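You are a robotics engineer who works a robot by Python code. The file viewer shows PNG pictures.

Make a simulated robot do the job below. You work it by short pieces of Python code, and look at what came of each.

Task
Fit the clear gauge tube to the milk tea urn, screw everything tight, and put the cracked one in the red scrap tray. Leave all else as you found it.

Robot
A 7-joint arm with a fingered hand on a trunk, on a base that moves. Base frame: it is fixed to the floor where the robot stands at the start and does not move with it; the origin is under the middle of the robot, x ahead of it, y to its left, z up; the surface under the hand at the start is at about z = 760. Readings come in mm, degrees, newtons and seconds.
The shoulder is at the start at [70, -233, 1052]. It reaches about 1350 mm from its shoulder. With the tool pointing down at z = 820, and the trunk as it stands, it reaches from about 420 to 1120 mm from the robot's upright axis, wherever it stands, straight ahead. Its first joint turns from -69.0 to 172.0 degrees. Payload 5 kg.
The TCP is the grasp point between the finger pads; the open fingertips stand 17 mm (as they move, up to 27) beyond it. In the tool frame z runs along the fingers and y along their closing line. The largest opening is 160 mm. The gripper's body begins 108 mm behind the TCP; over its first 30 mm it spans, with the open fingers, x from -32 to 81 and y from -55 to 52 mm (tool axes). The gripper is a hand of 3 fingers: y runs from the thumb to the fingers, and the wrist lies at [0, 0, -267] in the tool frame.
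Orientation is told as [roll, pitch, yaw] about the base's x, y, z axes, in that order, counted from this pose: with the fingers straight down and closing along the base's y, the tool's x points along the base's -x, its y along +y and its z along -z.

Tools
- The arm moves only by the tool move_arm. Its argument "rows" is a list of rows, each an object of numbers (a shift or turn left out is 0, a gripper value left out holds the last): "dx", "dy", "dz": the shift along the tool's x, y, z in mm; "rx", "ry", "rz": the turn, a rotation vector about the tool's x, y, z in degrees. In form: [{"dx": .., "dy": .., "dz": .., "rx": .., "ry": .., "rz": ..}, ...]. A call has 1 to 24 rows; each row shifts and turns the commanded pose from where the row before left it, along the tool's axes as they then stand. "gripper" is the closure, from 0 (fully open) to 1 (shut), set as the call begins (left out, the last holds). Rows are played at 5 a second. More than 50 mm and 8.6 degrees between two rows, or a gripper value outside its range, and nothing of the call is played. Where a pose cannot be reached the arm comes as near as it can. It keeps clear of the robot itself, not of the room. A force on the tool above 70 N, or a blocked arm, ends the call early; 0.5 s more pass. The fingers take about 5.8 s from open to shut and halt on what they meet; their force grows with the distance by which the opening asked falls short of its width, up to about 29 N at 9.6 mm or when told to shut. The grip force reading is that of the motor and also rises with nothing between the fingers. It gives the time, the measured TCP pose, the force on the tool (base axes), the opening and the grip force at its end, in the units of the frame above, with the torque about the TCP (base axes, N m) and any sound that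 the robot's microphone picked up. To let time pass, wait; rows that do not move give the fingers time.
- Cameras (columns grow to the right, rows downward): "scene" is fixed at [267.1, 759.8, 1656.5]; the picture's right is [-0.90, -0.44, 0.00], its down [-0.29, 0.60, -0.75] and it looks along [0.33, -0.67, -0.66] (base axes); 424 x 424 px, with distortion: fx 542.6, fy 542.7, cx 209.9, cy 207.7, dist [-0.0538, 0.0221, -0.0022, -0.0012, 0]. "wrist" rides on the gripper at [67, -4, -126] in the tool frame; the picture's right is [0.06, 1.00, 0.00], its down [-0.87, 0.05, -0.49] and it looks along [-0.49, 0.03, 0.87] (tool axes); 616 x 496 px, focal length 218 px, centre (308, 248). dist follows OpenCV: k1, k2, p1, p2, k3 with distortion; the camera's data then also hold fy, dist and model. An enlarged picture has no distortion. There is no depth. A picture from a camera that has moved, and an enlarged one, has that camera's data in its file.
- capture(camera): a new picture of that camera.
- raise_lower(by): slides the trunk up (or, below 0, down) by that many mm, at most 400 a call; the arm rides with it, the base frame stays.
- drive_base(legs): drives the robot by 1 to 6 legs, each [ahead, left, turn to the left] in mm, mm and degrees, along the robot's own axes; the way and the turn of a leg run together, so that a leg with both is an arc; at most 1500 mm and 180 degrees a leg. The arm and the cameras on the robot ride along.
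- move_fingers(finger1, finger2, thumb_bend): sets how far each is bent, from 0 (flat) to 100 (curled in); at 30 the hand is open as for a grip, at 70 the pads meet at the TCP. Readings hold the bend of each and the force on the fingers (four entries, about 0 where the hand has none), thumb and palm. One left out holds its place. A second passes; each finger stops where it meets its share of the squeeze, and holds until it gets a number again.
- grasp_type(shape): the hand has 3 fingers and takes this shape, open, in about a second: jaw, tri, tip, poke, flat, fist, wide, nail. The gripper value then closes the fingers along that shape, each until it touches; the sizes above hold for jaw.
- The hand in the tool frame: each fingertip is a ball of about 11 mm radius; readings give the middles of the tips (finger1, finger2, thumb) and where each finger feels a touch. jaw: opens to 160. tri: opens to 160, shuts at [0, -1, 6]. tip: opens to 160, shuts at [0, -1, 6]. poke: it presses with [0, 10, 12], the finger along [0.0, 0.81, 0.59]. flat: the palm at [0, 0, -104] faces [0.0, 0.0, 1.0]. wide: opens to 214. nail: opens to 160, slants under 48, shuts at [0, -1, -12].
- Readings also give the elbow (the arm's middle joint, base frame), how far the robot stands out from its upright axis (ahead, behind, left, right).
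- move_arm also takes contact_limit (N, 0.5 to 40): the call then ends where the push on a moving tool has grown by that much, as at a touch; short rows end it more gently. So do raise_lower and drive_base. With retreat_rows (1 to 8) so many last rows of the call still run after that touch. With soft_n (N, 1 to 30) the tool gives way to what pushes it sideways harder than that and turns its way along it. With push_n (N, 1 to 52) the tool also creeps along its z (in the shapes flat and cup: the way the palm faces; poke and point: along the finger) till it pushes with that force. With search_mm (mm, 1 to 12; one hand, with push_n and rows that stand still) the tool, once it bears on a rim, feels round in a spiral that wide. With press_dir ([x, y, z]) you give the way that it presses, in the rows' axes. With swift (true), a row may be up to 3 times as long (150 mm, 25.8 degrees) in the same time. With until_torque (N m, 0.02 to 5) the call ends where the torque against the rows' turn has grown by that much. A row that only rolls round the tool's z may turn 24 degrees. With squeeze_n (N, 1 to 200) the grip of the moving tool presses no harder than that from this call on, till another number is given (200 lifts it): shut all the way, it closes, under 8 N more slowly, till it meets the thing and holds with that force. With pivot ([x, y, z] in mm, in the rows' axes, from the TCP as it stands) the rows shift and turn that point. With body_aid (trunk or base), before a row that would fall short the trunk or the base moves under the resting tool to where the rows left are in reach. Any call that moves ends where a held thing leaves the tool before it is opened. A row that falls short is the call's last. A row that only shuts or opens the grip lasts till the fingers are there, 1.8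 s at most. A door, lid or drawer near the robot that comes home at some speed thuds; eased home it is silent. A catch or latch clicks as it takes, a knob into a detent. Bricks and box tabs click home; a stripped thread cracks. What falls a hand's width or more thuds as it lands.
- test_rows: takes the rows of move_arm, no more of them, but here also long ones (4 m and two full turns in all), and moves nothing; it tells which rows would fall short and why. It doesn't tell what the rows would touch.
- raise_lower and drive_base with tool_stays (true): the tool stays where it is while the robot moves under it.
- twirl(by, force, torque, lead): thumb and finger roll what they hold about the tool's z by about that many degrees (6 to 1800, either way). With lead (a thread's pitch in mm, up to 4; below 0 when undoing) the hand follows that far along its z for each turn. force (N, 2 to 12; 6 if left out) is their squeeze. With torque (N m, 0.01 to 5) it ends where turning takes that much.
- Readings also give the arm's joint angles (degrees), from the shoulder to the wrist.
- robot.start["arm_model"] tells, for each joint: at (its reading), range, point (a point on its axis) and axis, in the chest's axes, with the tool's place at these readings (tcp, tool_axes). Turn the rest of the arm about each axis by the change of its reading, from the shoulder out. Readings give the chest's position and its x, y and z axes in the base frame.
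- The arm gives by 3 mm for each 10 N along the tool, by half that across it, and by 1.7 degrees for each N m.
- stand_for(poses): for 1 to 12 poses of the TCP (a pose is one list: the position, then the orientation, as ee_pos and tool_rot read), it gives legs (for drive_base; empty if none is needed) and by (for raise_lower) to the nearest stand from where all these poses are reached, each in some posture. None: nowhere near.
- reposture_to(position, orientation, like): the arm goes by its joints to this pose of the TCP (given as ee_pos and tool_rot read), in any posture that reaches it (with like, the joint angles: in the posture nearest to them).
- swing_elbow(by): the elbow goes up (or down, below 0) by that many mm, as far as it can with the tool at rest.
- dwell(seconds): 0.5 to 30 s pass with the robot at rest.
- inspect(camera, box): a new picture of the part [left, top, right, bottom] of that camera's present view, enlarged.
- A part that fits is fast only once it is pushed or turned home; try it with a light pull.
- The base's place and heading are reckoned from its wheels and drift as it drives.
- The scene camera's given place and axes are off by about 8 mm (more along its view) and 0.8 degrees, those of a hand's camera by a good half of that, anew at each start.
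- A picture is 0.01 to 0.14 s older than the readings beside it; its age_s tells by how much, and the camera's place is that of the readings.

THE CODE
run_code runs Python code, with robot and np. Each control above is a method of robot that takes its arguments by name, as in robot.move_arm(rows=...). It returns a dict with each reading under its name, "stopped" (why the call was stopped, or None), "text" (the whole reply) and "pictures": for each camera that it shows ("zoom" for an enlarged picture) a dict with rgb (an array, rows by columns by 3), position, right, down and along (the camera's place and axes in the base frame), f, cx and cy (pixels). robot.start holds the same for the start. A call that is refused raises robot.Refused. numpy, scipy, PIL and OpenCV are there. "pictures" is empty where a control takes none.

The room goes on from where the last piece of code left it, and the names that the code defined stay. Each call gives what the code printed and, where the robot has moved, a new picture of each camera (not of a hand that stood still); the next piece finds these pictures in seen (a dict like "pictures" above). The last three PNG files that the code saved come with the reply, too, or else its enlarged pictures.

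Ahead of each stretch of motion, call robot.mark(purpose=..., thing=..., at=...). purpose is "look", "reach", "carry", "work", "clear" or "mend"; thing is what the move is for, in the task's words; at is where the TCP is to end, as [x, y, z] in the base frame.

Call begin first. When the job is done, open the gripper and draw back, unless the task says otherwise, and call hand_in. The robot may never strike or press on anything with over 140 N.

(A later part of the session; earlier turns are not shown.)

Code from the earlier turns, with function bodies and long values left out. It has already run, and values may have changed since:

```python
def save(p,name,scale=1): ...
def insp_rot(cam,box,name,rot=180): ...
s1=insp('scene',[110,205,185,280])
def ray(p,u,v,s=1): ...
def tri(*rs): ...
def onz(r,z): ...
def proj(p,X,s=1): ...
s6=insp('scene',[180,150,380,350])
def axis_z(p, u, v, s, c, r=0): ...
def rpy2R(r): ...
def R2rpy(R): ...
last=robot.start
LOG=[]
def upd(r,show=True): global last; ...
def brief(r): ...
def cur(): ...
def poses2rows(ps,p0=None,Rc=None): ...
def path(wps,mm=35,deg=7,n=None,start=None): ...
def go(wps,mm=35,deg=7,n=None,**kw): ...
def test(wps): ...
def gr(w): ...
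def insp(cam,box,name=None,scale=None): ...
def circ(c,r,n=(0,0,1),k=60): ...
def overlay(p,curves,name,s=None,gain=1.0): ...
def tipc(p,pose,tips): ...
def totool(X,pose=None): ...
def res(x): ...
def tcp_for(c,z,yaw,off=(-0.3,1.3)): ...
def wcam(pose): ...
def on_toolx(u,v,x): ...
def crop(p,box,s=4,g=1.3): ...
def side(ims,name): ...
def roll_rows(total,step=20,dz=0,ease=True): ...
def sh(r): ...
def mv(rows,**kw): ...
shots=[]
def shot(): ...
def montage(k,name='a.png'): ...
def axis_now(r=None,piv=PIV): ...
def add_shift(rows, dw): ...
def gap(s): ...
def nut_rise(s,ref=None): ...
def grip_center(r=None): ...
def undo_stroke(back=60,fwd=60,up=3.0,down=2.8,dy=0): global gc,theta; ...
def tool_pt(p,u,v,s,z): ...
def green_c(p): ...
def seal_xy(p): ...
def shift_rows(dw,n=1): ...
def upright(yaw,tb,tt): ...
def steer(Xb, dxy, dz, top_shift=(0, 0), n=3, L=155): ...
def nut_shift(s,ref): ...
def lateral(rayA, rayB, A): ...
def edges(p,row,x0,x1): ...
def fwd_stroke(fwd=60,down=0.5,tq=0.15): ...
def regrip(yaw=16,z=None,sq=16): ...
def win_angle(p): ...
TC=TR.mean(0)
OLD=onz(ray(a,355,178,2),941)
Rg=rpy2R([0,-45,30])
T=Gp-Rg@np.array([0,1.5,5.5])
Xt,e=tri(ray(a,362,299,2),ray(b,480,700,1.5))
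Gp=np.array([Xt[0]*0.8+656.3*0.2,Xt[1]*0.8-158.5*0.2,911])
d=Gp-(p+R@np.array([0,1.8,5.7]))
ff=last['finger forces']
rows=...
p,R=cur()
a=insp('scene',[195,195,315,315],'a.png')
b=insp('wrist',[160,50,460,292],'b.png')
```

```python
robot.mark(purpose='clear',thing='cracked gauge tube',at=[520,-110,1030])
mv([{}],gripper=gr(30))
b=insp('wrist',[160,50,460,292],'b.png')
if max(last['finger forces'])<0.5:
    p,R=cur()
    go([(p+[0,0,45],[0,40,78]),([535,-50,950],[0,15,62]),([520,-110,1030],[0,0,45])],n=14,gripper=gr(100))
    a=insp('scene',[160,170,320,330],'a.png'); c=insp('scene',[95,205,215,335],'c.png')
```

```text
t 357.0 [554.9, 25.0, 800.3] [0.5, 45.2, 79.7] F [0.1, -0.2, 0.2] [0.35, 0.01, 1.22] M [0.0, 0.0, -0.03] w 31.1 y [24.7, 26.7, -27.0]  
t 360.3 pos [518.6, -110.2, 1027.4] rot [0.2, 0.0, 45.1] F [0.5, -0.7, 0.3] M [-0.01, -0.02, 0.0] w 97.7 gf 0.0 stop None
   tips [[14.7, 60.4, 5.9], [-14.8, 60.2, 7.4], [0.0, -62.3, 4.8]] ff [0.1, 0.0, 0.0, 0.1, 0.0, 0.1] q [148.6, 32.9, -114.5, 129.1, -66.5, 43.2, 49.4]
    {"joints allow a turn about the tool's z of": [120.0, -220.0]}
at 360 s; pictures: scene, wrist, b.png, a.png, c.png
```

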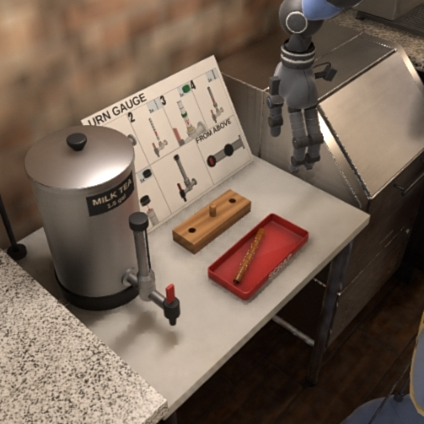

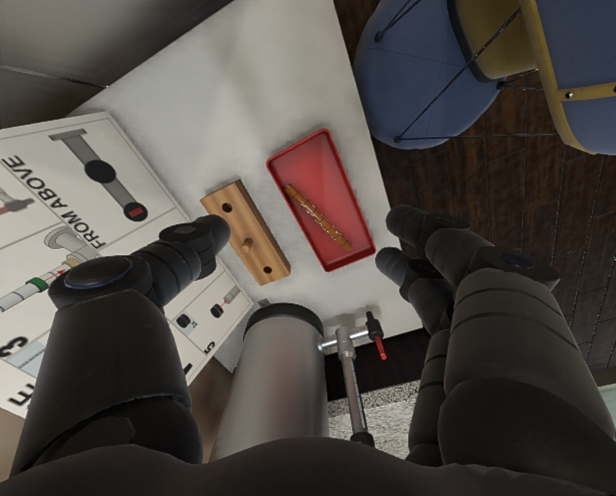

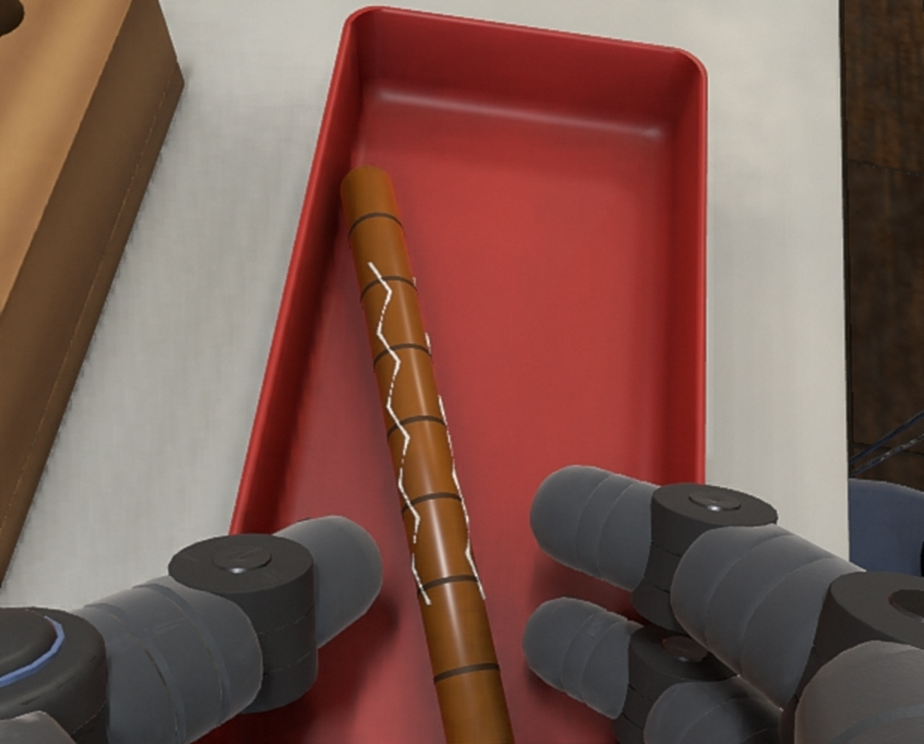

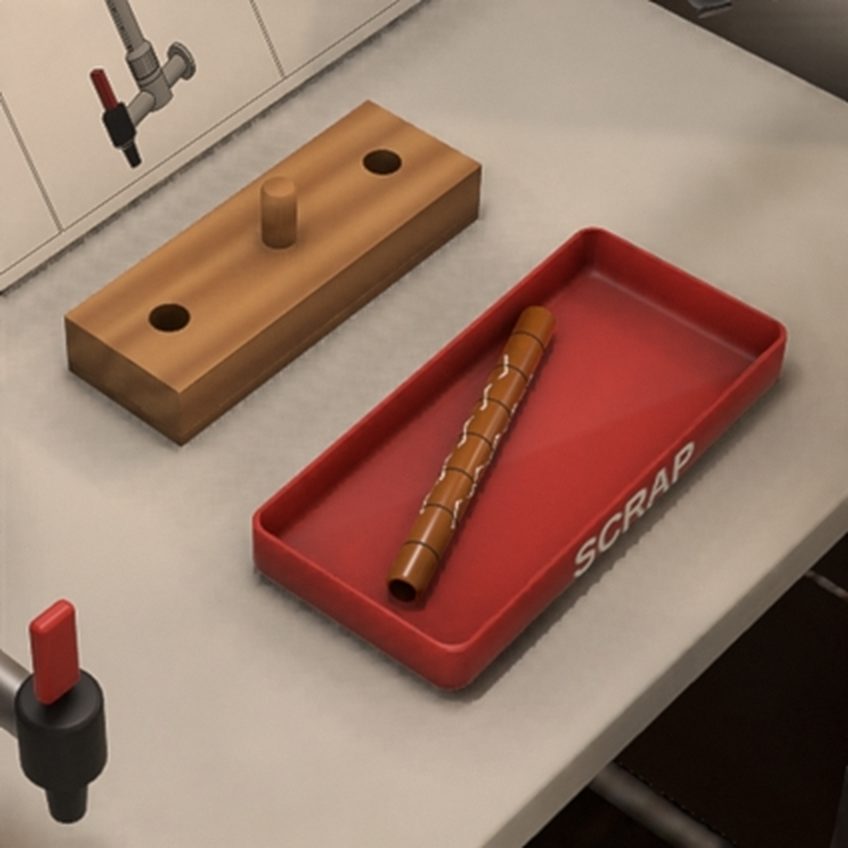

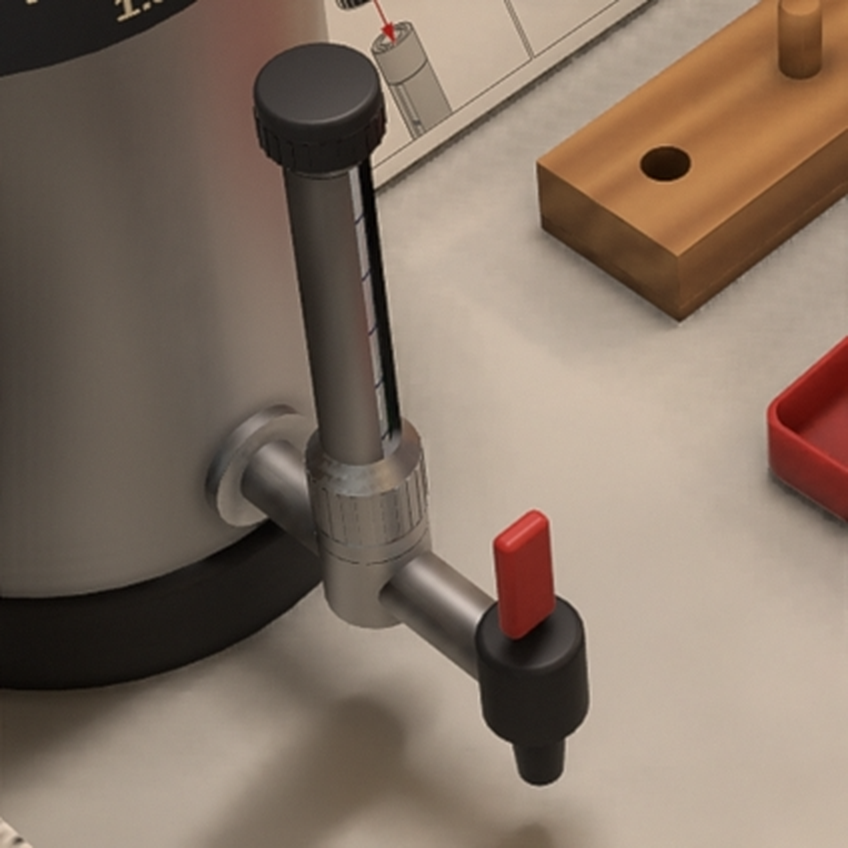

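```python
shot(); print('window',win_angle(shots[-1][0]),'rise',nut_rise(shots[-1][0]))
n=insp('scene',[110,205,185,280])
side([crop(s1,(90,20,240,190),4,1.7),crop(n,(90,20,240,190),4,1.7)],'a.png')
t2=insp('scene',[180,150,380,350]); side([crop(s6,(30,110,290,330),2,1),crop(t2,(30,110,290,330),2,1)],'b.png')
def redpts(p):
    im=p['rgb'].astype(float); m=(im[...,0]>2.3*im[...,1])&(im[...,0]>50); m[:120]=0; m[:,:40]=0
    ys,xs=np.nonzero(m); P=np.array([onz(ray(p,x,y),775)[:2] for x,y in zip(xs[::7],ys[::7])]); w,v=np.linalg.eigh(np.cov(P.T)); return P.mean(0),np.degrees(np.arctan2(v[1,1],v[0,1]))%180
print(redpts(s6),redpts(t2))
print([(r['clock'],l) for r in LOG for l in r['text'].split('\n') if any(w in l.lower() for w in ('sound','thud','crack','click'))])
```

```text
window 211.09 rise -0.11
(array([543.8, -28.7]), np.float64(74.09123972157526)) (array([535.2, -35.8]), np.float64(75.87633675959476))
[]
at 360 s; pictures: a.png, b.png
```

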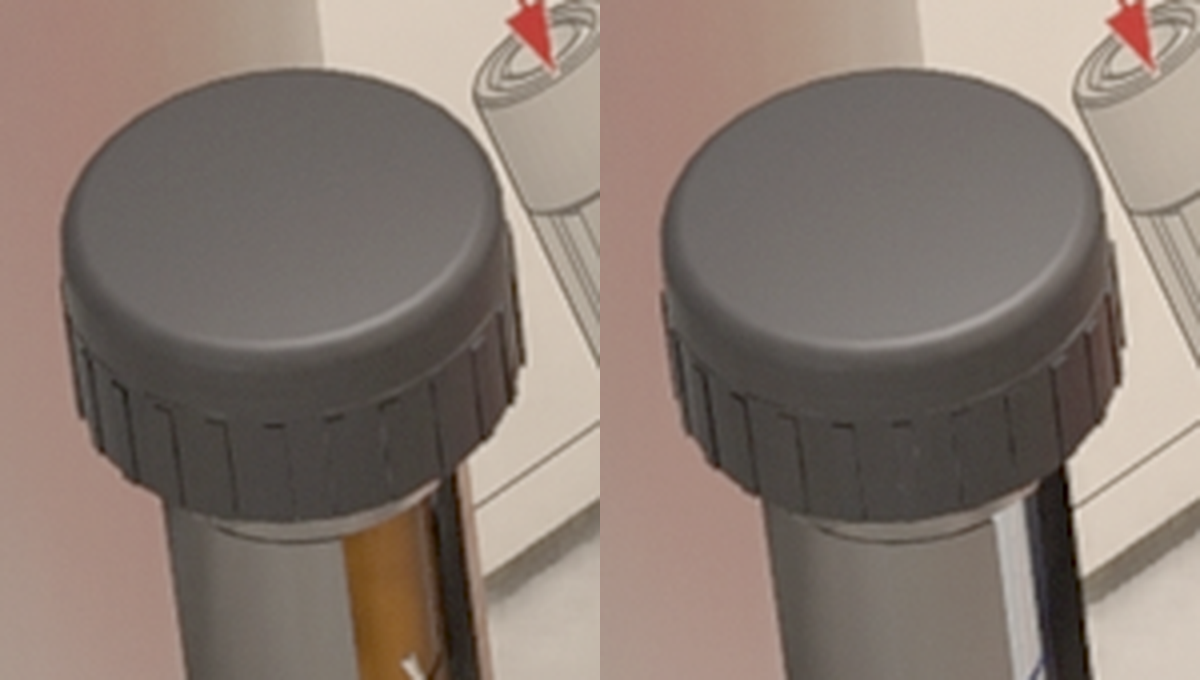

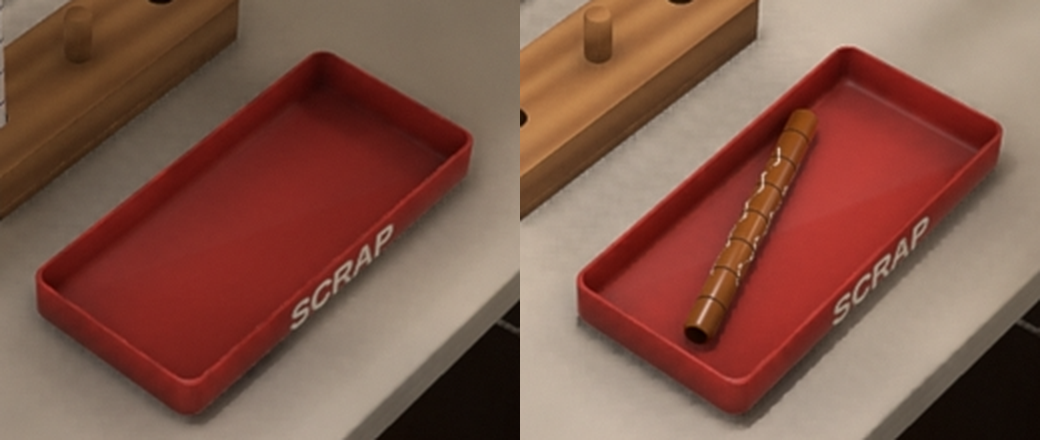

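Request:
hand_in()

```text
Handed in.
```

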